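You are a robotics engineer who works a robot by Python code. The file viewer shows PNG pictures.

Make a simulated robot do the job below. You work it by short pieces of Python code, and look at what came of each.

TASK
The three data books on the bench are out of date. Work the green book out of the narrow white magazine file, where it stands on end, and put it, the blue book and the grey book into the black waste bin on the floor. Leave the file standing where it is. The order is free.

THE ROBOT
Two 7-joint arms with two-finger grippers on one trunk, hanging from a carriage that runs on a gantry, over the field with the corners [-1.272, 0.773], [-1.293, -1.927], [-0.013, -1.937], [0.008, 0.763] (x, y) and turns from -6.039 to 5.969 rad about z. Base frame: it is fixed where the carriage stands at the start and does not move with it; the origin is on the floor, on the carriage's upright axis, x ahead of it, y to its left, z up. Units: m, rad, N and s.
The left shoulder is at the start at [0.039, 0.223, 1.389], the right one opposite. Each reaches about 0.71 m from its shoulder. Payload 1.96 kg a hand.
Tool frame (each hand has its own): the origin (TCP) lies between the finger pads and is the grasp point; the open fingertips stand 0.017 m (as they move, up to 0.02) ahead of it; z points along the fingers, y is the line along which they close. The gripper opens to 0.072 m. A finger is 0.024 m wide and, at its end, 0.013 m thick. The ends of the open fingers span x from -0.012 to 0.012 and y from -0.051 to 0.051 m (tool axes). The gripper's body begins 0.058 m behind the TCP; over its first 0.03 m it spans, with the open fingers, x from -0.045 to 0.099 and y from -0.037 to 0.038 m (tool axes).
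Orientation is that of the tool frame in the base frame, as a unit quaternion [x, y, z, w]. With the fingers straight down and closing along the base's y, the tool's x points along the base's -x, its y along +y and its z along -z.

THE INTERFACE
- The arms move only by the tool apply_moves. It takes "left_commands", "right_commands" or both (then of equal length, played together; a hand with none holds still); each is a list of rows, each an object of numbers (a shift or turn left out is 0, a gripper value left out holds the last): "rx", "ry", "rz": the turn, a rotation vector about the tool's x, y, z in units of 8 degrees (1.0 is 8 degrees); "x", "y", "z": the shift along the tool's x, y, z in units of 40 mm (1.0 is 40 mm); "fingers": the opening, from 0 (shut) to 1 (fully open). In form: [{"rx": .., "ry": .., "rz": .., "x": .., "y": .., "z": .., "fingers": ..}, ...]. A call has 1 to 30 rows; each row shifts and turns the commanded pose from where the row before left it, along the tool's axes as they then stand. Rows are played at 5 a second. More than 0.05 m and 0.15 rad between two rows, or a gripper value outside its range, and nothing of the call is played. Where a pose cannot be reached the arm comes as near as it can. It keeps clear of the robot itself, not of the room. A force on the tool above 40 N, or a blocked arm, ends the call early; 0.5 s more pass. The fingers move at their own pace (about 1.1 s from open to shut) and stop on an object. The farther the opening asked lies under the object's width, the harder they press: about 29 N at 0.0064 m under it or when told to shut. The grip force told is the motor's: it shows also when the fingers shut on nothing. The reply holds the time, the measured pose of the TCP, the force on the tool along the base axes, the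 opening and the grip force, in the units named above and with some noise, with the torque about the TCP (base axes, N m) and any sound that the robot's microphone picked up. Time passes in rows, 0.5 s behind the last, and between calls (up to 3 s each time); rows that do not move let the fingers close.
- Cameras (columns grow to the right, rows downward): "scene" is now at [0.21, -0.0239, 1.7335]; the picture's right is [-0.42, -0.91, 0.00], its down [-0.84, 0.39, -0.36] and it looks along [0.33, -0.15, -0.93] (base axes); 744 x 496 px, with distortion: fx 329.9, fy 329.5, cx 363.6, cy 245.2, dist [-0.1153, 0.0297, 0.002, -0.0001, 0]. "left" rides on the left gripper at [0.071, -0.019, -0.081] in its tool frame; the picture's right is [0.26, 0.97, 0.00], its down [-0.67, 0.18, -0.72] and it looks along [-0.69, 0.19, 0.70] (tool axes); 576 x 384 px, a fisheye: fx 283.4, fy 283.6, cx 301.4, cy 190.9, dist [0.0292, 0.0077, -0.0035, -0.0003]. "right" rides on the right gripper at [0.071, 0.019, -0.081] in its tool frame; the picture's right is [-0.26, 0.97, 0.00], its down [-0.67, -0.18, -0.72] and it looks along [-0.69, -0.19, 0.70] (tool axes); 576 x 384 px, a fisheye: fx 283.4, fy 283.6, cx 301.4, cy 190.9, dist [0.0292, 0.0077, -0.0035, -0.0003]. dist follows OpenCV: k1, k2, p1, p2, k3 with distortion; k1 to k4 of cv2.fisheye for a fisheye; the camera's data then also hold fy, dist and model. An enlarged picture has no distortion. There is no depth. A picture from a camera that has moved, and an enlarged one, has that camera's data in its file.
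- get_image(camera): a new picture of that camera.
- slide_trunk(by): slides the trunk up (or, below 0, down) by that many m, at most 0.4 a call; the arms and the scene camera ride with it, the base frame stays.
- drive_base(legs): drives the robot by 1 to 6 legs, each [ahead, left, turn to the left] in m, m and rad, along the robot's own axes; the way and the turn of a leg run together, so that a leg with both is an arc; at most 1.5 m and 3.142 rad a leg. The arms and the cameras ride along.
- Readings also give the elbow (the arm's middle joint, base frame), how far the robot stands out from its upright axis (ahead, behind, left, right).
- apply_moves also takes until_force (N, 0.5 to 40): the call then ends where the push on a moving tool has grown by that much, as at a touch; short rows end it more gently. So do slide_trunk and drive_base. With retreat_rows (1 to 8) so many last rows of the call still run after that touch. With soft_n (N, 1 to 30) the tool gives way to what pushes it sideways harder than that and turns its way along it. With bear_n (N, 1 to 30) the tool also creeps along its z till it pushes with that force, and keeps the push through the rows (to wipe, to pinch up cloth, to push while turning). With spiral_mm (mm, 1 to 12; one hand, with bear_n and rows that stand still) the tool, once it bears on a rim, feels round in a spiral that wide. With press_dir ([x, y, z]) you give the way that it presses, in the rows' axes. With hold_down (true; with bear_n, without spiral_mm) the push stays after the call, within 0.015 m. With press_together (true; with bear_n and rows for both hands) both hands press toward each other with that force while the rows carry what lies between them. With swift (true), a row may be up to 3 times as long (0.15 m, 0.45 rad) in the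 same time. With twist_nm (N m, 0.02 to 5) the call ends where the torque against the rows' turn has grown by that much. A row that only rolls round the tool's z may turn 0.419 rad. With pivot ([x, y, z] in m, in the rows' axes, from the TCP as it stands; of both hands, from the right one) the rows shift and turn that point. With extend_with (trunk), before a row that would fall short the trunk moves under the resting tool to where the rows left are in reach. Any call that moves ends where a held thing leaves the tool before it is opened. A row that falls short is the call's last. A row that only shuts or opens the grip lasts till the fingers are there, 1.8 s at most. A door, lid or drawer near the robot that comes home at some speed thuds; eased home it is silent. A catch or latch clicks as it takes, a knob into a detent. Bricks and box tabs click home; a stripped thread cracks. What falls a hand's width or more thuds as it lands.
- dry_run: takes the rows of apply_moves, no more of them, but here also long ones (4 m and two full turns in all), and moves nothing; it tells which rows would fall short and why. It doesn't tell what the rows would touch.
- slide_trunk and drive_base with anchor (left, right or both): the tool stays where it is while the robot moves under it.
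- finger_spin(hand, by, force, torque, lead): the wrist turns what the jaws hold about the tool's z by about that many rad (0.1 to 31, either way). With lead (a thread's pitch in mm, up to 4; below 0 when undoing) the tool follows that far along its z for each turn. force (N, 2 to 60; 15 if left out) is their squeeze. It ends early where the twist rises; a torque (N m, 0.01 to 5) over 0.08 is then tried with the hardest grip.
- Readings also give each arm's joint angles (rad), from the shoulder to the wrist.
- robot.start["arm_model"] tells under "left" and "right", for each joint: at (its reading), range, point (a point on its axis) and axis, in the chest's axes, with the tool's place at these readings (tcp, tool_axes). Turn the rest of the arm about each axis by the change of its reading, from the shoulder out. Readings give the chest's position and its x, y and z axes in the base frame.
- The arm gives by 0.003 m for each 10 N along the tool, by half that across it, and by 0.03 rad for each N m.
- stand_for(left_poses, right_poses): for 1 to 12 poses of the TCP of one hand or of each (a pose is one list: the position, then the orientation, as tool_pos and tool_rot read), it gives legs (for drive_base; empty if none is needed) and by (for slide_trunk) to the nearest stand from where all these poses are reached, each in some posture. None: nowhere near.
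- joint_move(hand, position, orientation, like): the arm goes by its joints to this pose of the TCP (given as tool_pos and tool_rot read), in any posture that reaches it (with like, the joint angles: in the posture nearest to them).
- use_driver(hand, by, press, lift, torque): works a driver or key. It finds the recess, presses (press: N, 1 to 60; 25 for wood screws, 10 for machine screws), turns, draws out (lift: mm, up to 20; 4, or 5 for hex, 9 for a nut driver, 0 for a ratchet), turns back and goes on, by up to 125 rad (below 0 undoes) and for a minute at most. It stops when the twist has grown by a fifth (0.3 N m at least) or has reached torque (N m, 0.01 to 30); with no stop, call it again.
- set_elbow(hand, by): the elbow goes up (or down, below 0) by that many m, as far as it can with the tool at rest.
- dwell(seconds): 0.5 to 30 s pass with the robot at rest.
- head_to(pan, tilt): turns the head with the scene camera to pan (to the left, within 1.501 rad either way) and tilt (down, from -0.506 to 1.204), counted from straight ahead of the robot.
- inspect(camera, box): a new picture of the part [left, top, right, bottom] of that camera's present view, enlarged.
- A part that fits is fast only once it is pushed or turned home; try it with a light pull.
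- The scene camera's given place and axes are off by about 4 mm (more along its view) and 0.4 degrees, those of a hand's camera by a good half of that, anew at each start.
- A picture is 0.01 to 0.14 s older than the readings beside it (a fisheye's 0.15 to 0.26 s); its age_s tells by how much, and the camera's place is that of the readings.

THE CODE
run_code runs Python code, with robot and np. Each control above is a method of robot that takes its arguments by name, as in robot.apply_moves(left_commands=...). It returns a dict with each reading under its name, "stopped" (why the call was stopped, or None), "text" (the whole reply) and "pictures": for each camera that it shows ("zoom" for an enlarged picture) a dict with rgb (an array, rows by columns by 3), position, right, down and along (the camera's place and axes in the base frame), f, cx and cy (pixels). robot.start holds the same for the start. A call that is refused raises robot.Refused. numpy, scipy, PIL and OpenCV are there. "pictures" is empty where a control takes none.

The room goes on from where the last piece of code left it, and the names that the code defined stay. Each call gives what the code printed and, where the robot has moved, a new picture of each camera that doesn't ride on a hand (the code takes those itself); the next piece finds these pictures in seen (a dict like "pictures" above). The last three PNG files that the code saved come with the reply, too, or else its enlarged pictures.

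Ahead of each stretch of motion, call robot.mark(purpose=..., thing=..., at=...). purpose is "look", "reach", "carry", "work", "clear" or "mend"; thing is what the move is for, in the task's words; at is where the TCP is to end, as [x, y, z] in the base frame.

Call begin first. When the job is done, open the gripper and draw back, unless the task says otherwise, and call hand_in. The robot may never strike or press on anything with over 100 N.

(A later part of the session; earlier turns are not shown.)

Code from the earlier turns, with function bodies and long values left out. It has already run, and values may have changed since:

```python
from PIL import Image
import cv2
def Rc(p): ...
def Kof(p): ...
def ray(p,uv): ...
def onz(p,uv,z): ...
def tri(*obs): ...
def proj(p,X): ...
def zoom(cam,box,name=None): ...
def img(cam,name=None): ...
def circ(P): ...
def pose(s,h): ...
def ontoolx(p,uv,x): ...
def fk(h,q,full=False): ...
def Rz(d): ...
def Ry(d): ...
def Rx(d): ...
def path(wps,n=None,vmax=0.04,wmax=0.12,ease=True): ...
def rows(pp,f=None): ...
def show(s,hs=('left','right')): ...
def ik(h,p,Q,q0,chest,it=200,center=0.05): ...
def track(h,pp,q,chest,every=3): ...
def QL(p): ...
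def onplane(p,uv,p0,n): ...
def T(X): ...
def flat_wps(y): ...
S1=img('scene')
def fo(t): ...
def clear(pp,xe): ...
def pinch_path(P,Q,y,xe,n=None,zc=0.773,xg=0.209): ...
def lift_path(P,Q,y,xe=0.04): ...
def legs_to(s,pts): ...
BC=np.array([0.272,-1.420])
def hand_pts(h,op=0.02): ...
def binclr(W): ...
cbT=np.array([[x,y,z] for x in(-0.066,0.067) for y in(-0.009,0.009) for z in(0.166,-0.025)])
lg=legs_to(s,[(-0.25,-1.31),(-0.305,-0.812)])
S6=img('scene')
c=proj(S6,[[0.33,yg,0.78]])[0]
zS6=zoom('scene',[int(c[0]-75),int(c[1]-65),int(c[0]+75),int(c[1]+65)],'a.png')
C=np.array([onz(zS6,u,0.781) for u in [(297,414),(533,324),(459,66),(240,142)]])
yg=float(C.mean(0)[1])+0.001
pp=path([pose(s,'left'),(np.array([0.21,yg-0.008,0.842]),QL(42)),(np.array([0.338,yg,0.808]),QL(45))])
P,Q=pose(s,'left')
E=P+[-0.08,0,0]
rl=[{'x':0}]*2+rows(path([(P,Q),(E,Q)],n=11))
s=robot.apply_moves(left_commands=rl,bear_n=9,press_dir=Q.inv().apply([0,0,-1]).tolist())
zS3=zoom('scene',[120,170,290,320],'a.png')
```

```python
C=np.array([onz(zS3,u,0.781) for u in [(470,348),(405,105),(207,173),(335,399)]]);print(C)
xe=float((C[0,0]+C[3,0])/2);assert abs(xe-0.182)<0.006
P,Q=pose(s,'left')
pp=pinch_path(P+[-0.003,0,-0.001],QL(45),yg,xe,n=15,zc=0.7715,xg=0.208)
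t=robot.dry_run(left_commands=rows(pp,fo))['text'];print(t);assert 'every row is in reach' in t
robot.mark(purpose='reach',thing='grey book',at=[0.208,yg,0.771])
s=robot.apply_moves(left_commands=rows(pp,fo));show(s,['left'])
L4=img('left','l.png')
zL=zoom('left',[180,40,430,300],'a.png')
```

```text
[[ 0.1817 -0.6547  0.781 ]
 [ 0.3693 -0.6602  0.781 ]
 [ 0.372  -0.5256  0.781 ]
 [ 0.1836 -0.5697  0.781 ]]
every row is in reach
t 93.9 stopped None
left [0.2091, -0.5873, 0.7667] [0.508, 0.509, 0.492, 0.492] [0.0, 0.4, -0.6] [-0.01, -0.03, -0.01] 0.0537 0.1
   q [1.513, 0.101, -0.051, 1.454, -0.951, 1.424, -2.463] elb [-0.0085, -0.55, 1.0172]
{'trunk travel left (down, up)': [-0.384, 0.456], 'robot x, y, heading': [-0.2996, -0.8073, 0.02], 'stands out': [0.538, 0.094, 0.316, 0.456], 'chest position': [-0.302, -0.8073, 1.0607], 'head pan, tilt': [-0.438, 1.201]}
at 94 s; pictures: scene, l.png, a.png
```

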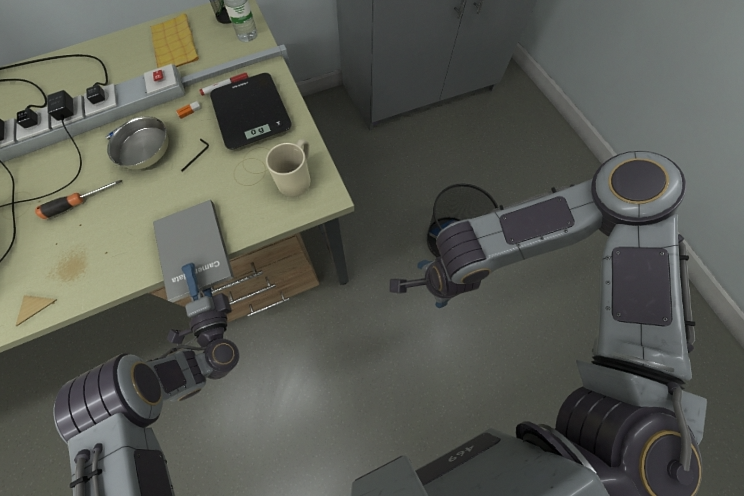

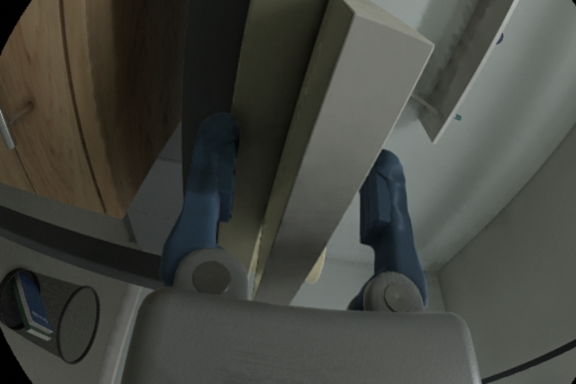

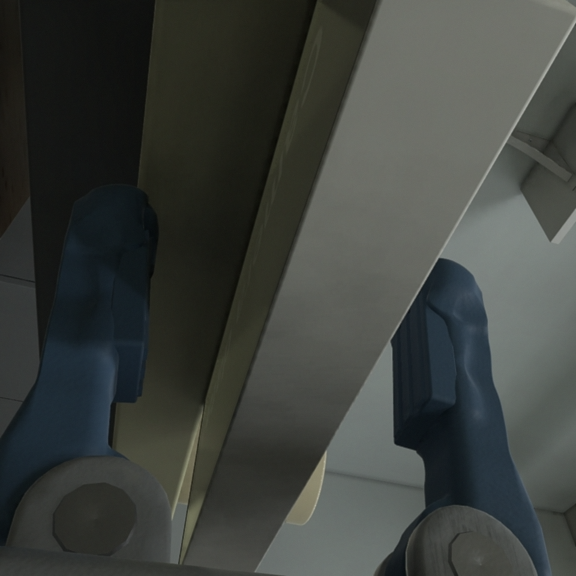

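```python
P,Q=pose(s,'left')
Xs=np.array([onplane(zL,u,[xe,0,0],[1,0,0]) for u in [(378,0),(280,288),(186,560),(575,12),(421,288),(260,565)]]);print(Xs)
dz=float(Xs[:,2].mean()-P[2]);print(dz);assert abs(dz)<0.008
Gb=P+[0,0,dz]
robot.mark(purpose='reach',thing='grey book',at=Gb.tolist())
s=robot.apply_moves(left_commands=rows([(P,Q),(Gb,Q)],0.5)+[dict(fingers=0.0)]);show(s,['left'])
assert 0.014<s['left_gripper_width']<0.022
P,Q=pose(s,'left')
pp=lift_path(P,Q,yg)
t=robot.dry_run(left_commands=rows(pp))['text'];print(t);assert 'every row is in reach' in t
robot.mark(purpose='carry',thing='grey book',at=[0.04,yg,0.87])
s=robot.apply_moves(left_commands=rows(pp));show(s,['left'])
L5=img('left','l.png')
```

```text
[[ 0.1827 -0.5259  0.7615]
 [ 0.1827 -0.5597  0.7619]
 [ 0.1827 -0.6484  0.7626]
 [ 0.1827 -0.5221  0.7784]
 [ 0.1827 -0.5544  0.7793]
 [ 0.1827 -0.6453  0.7804]]
0.0039832920633968705
t 95.4 stopped None
left [0.2091, -0.5876, 0.7702] [0.508, 0.509, 0.491, 0.491] [1.0, 0.1, 0.1] [-0.01, 0.06, -0.02] 0.018 28.7
   q [1.529, 0.099, -0.054, 1.473, -0.953, 1.424, -2.463] elb [-0.0074, -0.5519, 1.0229]
{'trunk travel left (down, up)': [-0.384, 0.456], 'robot x, y, heading': [-0.2996, -0.8073, 0.02], 'stands out': [0.537, 0.094, 0.316, 0.456], 'chest position': [-0.302, -0.8074, 1.0606], 'head pan, tilt': [-0.438, 1.201]}
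every row is in reach
t 101.1 stopped None
left [0.0378, -0.5879, 0.87] [0.703, 0.703, 0.075, 0.074] [0.1, 0.5, -3.5] [-0.03, 0.05, 0.01] 0.018 28.5
   q [2.162, 0.813, 1.054, 2.255, 1.225, -0.056, -1.778] elb [-0.0979, -0.4065, 1.1574]
{'trunk travel left (down, up)': [-0.384, 0.456], 'robot x, y, heading': [-0.2996, -0.8073, 0.02], 'stands out': [0.371, 0.094, 0.465, 0.456], 'chest position': [-0.301, -0.807, 1.06], 'head pan, tilt': [-0.438, 1.201]}
at 101 s; pictures: scene, l.png
```

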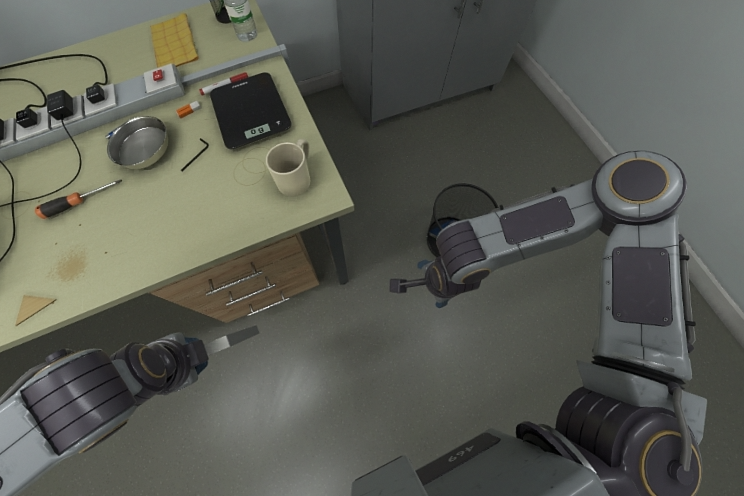

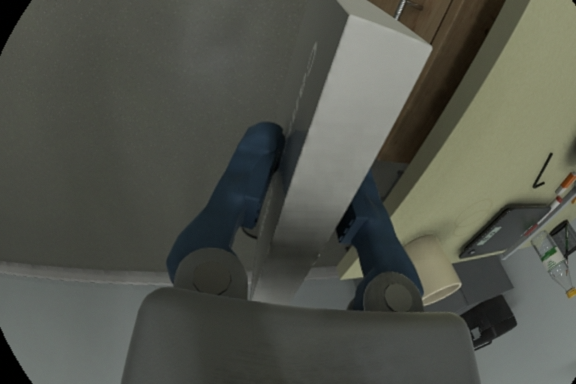

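```python
robot.mark(purpose='carry',thing='grey book',at=[0.29,-1.285,0.525])
lg=legs_to(s,[(-0.24,-1.33),(-0.05,-1.505)]);print(lg)
s=robot.drive_base(legs=lg);show(s,['left'])
assert s['stopped'] is None and s['chest position'][1]<-1.47
s=robot.slide_trunk(by=-0.33);show(s,['left'])
S7=img('scene');c=proj(S7,[[*BC,0.25]])[0]
zB7=zoom('scene',[int(c[0]-70),int(c[1]-70),int(c[0]+70),int(c[1]+70)],'a.png')
L7=img('left','l.png')
c=proj(L7,[[*BC,0.15]])[0]
zL7=zoom('left',[int(c[0]-100),max(0,int(c[1]-90)),int(c[0]+100),int(c[1]+110)],'b.png')
```

```text
[[0.04995136986304137, -0.5241706407734085, 0.0], [0.18626528579558152, -0.1789699508506673, 0.0]]
t 106.0 stopped None
left [0.2928, -1.2874, 0.8712] [0.7, 0.706, 0.076, 0.074] [-0.3, -0.3, -2.7] [-0.01, 0.08, 0.03] 0.018 29.3
   q [2.162, 0.813, 1.054, 2.257, 1.225, -0.056, -1.778] elb [0.155, -1.108, 1.1586]
{'trunk travel left (down, up)': [-0.383, 0.457], 'robot x, y, heading': [-0.0448, -1.5061, 0.036], 'stands out': [0.371, 0.094, 0.465, 0.456], 'chest position': [-0.0456, -1.5104, 1.0592], 'head pan, tilt': [-0.438, 1.201]}
t 110.6 stopped None
left [0.2922, -1.2864, 0.5428] [0.7, 0.706, 0.076, 0.074] [1.2, -0.9, -2.7] [0.02, 0.06, 0.02] 0.018 28.8
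   q [2.166, 0.812, 1.054, 2.255, 1.225, -0.059, -1.777] elb [0.152, -1.1085, 0.8299]
{'trunk travel left (down, up)': [-0.053, 0.787], 'robot x, y, heading': [-0.0445, -1.5064, 0.036], 'stands out': [0.371, 0.094, 0.465, 0.456], 'chest position': [-0.0456, -1.5094, 0.7305], 'head pan, tilt': [-0.438, 1.201]}
at 111 s; pictures: scene, a.png, l.png, b.png
```

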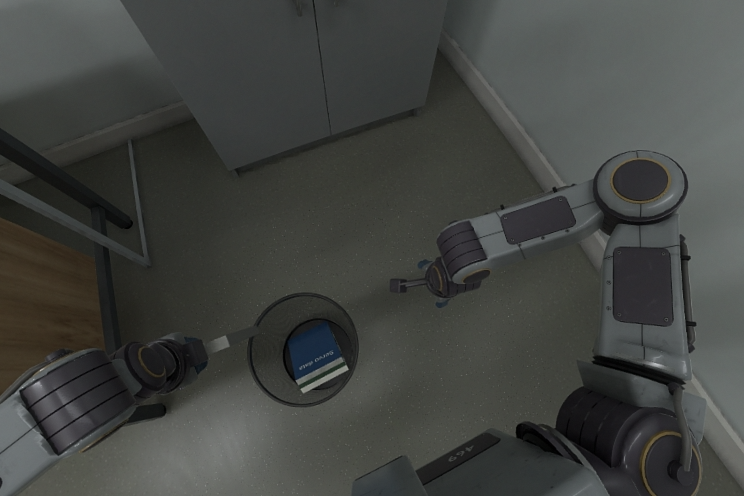

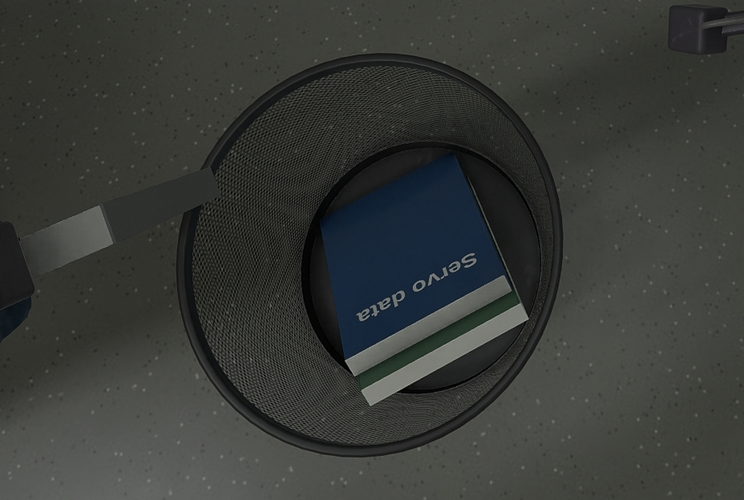

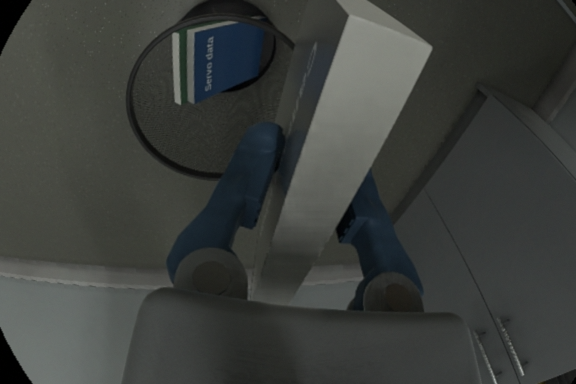

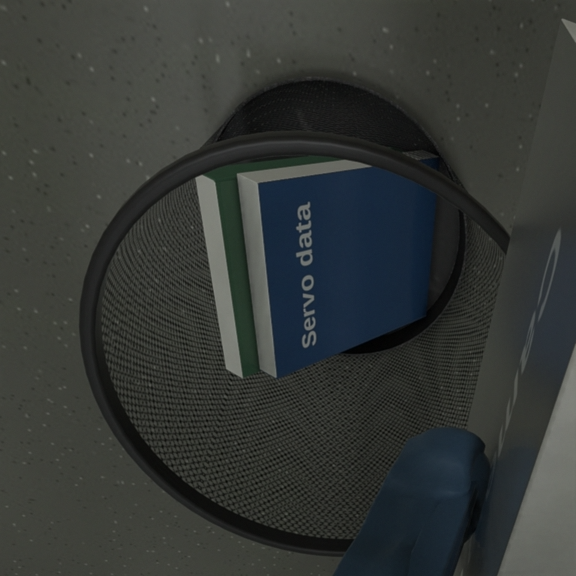

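```python
ro=[(178,265),(205,165),(280,84),(385,53),(490,90),(548,160),(563,235),(535,345),(460,425),(355,457),(255,425),(195,350)]
rL=[(80,320),(110,220),(200,150),(300,130),(400,155),(480,215),(120,445),(210,520),(320,553)]
print(circ([onz(zB7,u,0.287) for u in ro]),circ([onz(zL7,u,0.287) for u in rL]))
A=[tri((zB7,a),(zL7,b)) for a,b in [((346,361),(259,183)),((505,275),(277,376)),((453,152),(427,314)),((321,224),(437,158))]]
for X,e in A: print(X-[*BC,0],e)
```

```text
(array([ 0.2702, -1.4193,  0.1293]), np.float64(0.001199516988444782)) (array([ 0.2718, -1.4193,  0.1288]), np.float64(0.0019500445533097155))
[-0.0556  0.065   0.1524] [0.0027 0.0027]
[-0.0461 -0.0691  0.1511] [0.0024 0.0024]
[ 0.0837 -0.0588  0.0142] [0.0034 0.0034]
[0.0701 0.0741 0.0194] [0.0035 0.0035]
at 111 s; pictures: none, as the robot has not moved
```

```python
BC=np.array([0.271,-1.4193])
QY=Rz(4)*QL(20)
F=np.array([BC[0]+0.005,BC[1]-0.006,0.201])
cam,body=hand_pts('left')
print('cam',binclr(QY.apply(cam)+F),'body',binclr(QY.apply(body)+F),'book',binclr(QY.apply(cbT)+F))
P,Q=pose(s,'left')
Ey=F+[0,0,0.018]
pp=path([(P,Q),(np.array([0.281,-1.39,0.505]),Rz(3)*QL(17)),(np.array([F[0],F[1]+0.002,0.44]),QY),(Ey,QY)],vmax=0.027)
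cl=[binclr(q.apply(cbT)+p) for p,q in pp if (q.apply(cbT)+p)[:,2].min()<0.32];print(cl)
t=robot.dry_run(left_commands=rows(pp+[(Ey+[0,0,-0.03],QY)]))['text'];print(t)
assert 'every row is in reach' in t and min(cl)>0.006 and binclr(QY.apply(cam)+F)>0.008
robot.mark(purpose='carry',thing='grey book',at=F.tolist())
s=robot.apply_moves(left_commands=rows(pp));show(s,['left'])
assert s['stopped'] is None
P,Q=pose(s,'left')
s=robot.apply_moves(left_commands=rows(path([(P,Q),(P+[0,0,-0.028],Q)],n=7,ease=False)),until_force=2.5);show(s,['left'])
img('left','l.png');zoom('scene',[232,280,372,420],'a.png')
```

```text
cam 0.0114 body 0.0347 book 0.0072
[0.0221, 0.0226, 0.0206, 0.019, 0.0174, 0.0159, 0.0143, 0.0128, 0.0113, 0.0098, 0.0087, 0.0082]
every row is in reach
t 114.9 stopped None
left [0.2753, -1.4269, 0.2157] [0.671, 0.721, 0.127, 0.117] [-0.5, 0.2, -2.9] [-0.03, 0.1, 0.03] 0.018 29.0
   q [1.194, -0.042, 0.658, 1.351, 0.614, 0.55, -1.632] elb [0.2195, -1.3062, 0.6141]
{'trunk travel left (down, up)': [-0.053, 0.787], 'robot x, y, heading': [-0.0445, -1.5064, 0.036], 'stands out': [0.36, 0.094, 0.283, 0.456], 'chest position': [-0.0457, -1.5093, 0.7302], 'head pan, tilt': [-0.438, 1.201]}
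t 117.0 stopped stopped in row 7 (left hand): the force on the tool changed by as much as was asked; the commanded pose now lies on the row's line, as far along as the tool got
left [0.2774, -1.4266, 0.1963] [0.671, 0.72, 0.132, 0.118] [0.1, -1.1, -2.0] [0.0, 0.11, -0.01] 0.018 29.2
   q [1.126, -0.077, 0.618, 1.237, 0.565, 0.525, -1.658] elb [0.2121, -1.3144, 0.6022]
{'trunk travel left (down, up)': [-0.053, 0.787], 'robot x, y, heading': [-0.0445, -1.5065, 0.036], 'stands out': [0.36, 0.094, 0.281, 0.456], 'chest position': [-0.0456, -1.5093, 0.7301], 'head pan, tilt': [-0.438, 1.201], 'stopped in row 7 (left hand)': "the force on the tool changed by as much as was asked; the commanded pose now lies on the row's line, as far along as the tool got"}
at 117 s; pictures: scene, l.png, a.png
```

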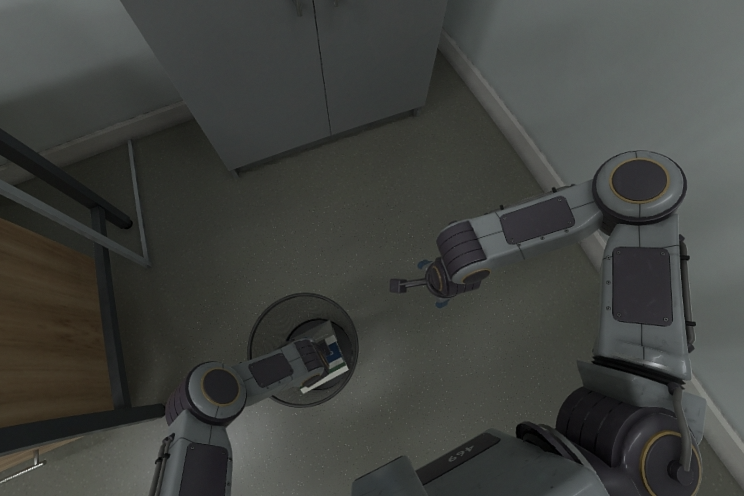

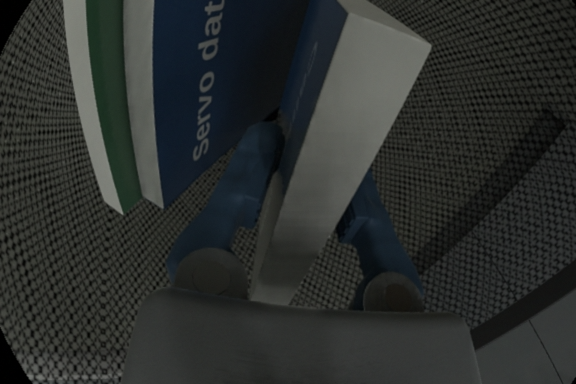

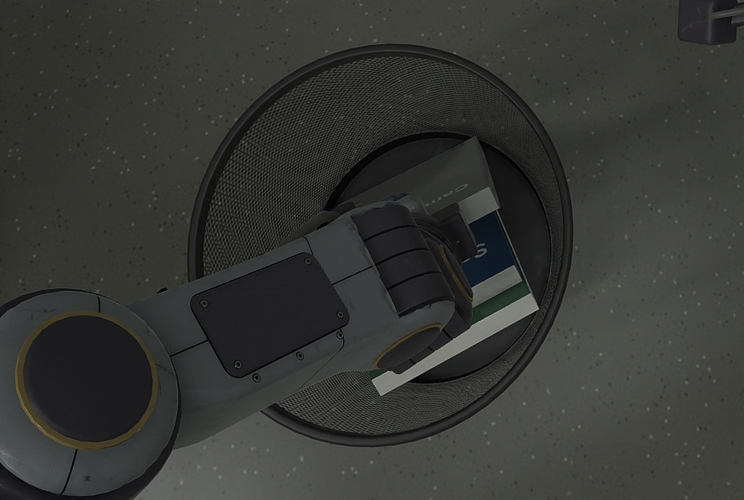

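```python
P,Q=pose(s,'left')
E=np.array([0.26,-1.29,0.44])
robot.mark(purpose='clear',thing='grey book',at=E.tolist())
pp=path([(P,Q),(P+[-0.016,-0.002,0.05],Q),(np.array([0.255,-1.425,0.335]),Q),(np.array([0.257,-1.38,0.405]),Q),(E,Q)],vmax=0.028)
s=robot.apply_moves(left_commands=[dict(fingers=1.0)]+rows(pp));show(s)
zB8=zoom('scene',[232,280,372,420],'a.png');L8=img('left','l.png')
```

```text
t 121.4 stopped None
left [0.2617, -1.2863, 0.4379] [0.672, 0.72, 0.128, 0.12] [0.8, -0.5, 0.1] [-0.02, 0.0, 0.0] 0.0719 0.1
   q [1.927, 0.742, 0.778, 2.361, 0.969, 0.529, -1.649] elb [0.1801, -1.1204, 0.7835]
right [0.2687, -1.7281, 0.4174] [0.703, 0.706, 0.032, 0.078] [0.4, 0.6, -0.6] [-0.01, 0.01, -0.01] 0.0721 0.2
   q [1.822, 0.749, 0.873, 2.22, 1.075, 0.318, 1.4] elb [0.2107, -1.8863, 0.7651]
{'trunk travel left (down, up)': [-0.053, 0.787], 'robot x, y, heading': [-0.0445, -1.5064, 0.036], 'stands out': [0.367, 0.094, 0.456, 0.456], 'chest position': [-0.044, -1.5107, 0.7291], 'head pan, tilt': [-0.438, 1.201]}
at 121 s; pictures: scene, a.png, l.png
```

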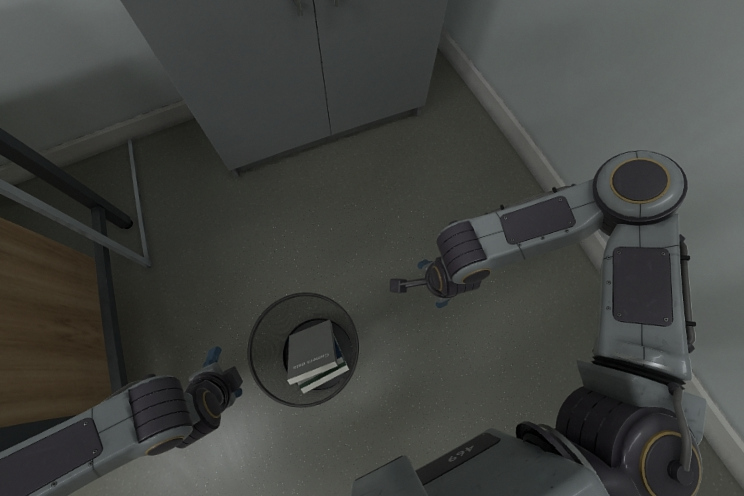

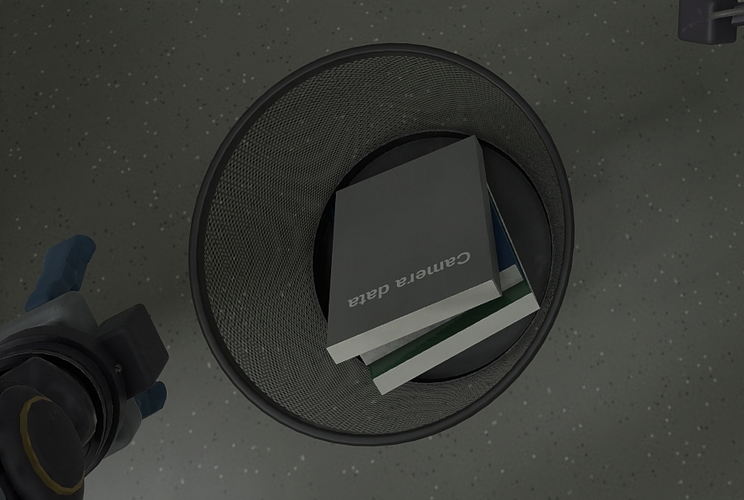

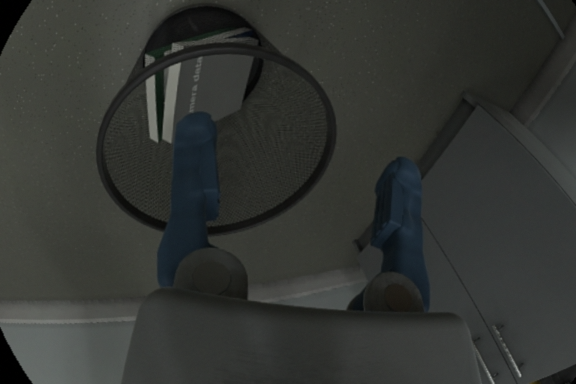

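```python
im=cv2.resize(S1['rgb'][190:330,40:220],None,fx=4,fy=4,interpolation=cv2.INTER_CUBIC)
for u in proj(S1,[[0.5434,-0.0518,1.0192],[0.5396,-0.1249,1.019],[0.34,-0.1154,0.9618],[0.3452,-0.0411,0.9613],[0.3409,-0.0409,0.763],[0.3389,-0.1145,0.7631]]):
    cv2.circle(im,(int((u[0]-40+.5)*4),int((u[1]-190+.5)*4)),5,(255,0,0),1)
Image.fromarray(im).save('a.png')
```

```text
at 121 s; pictures: a.png
```

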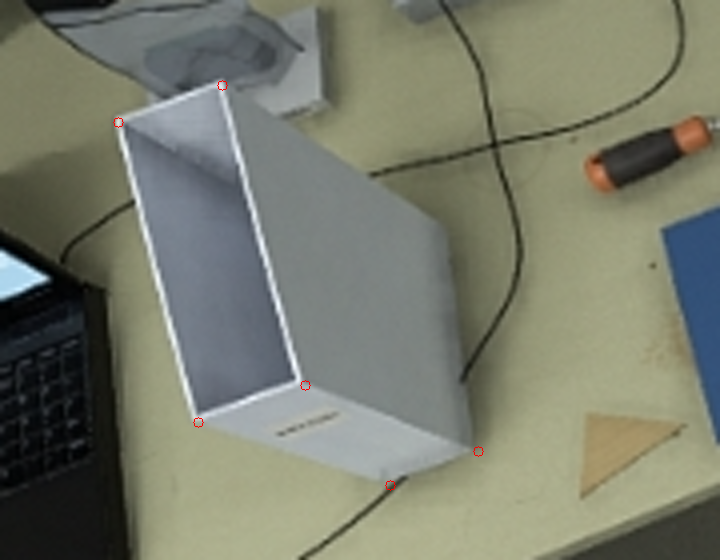

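Request:
hand_in()

```text
Handed in.
```

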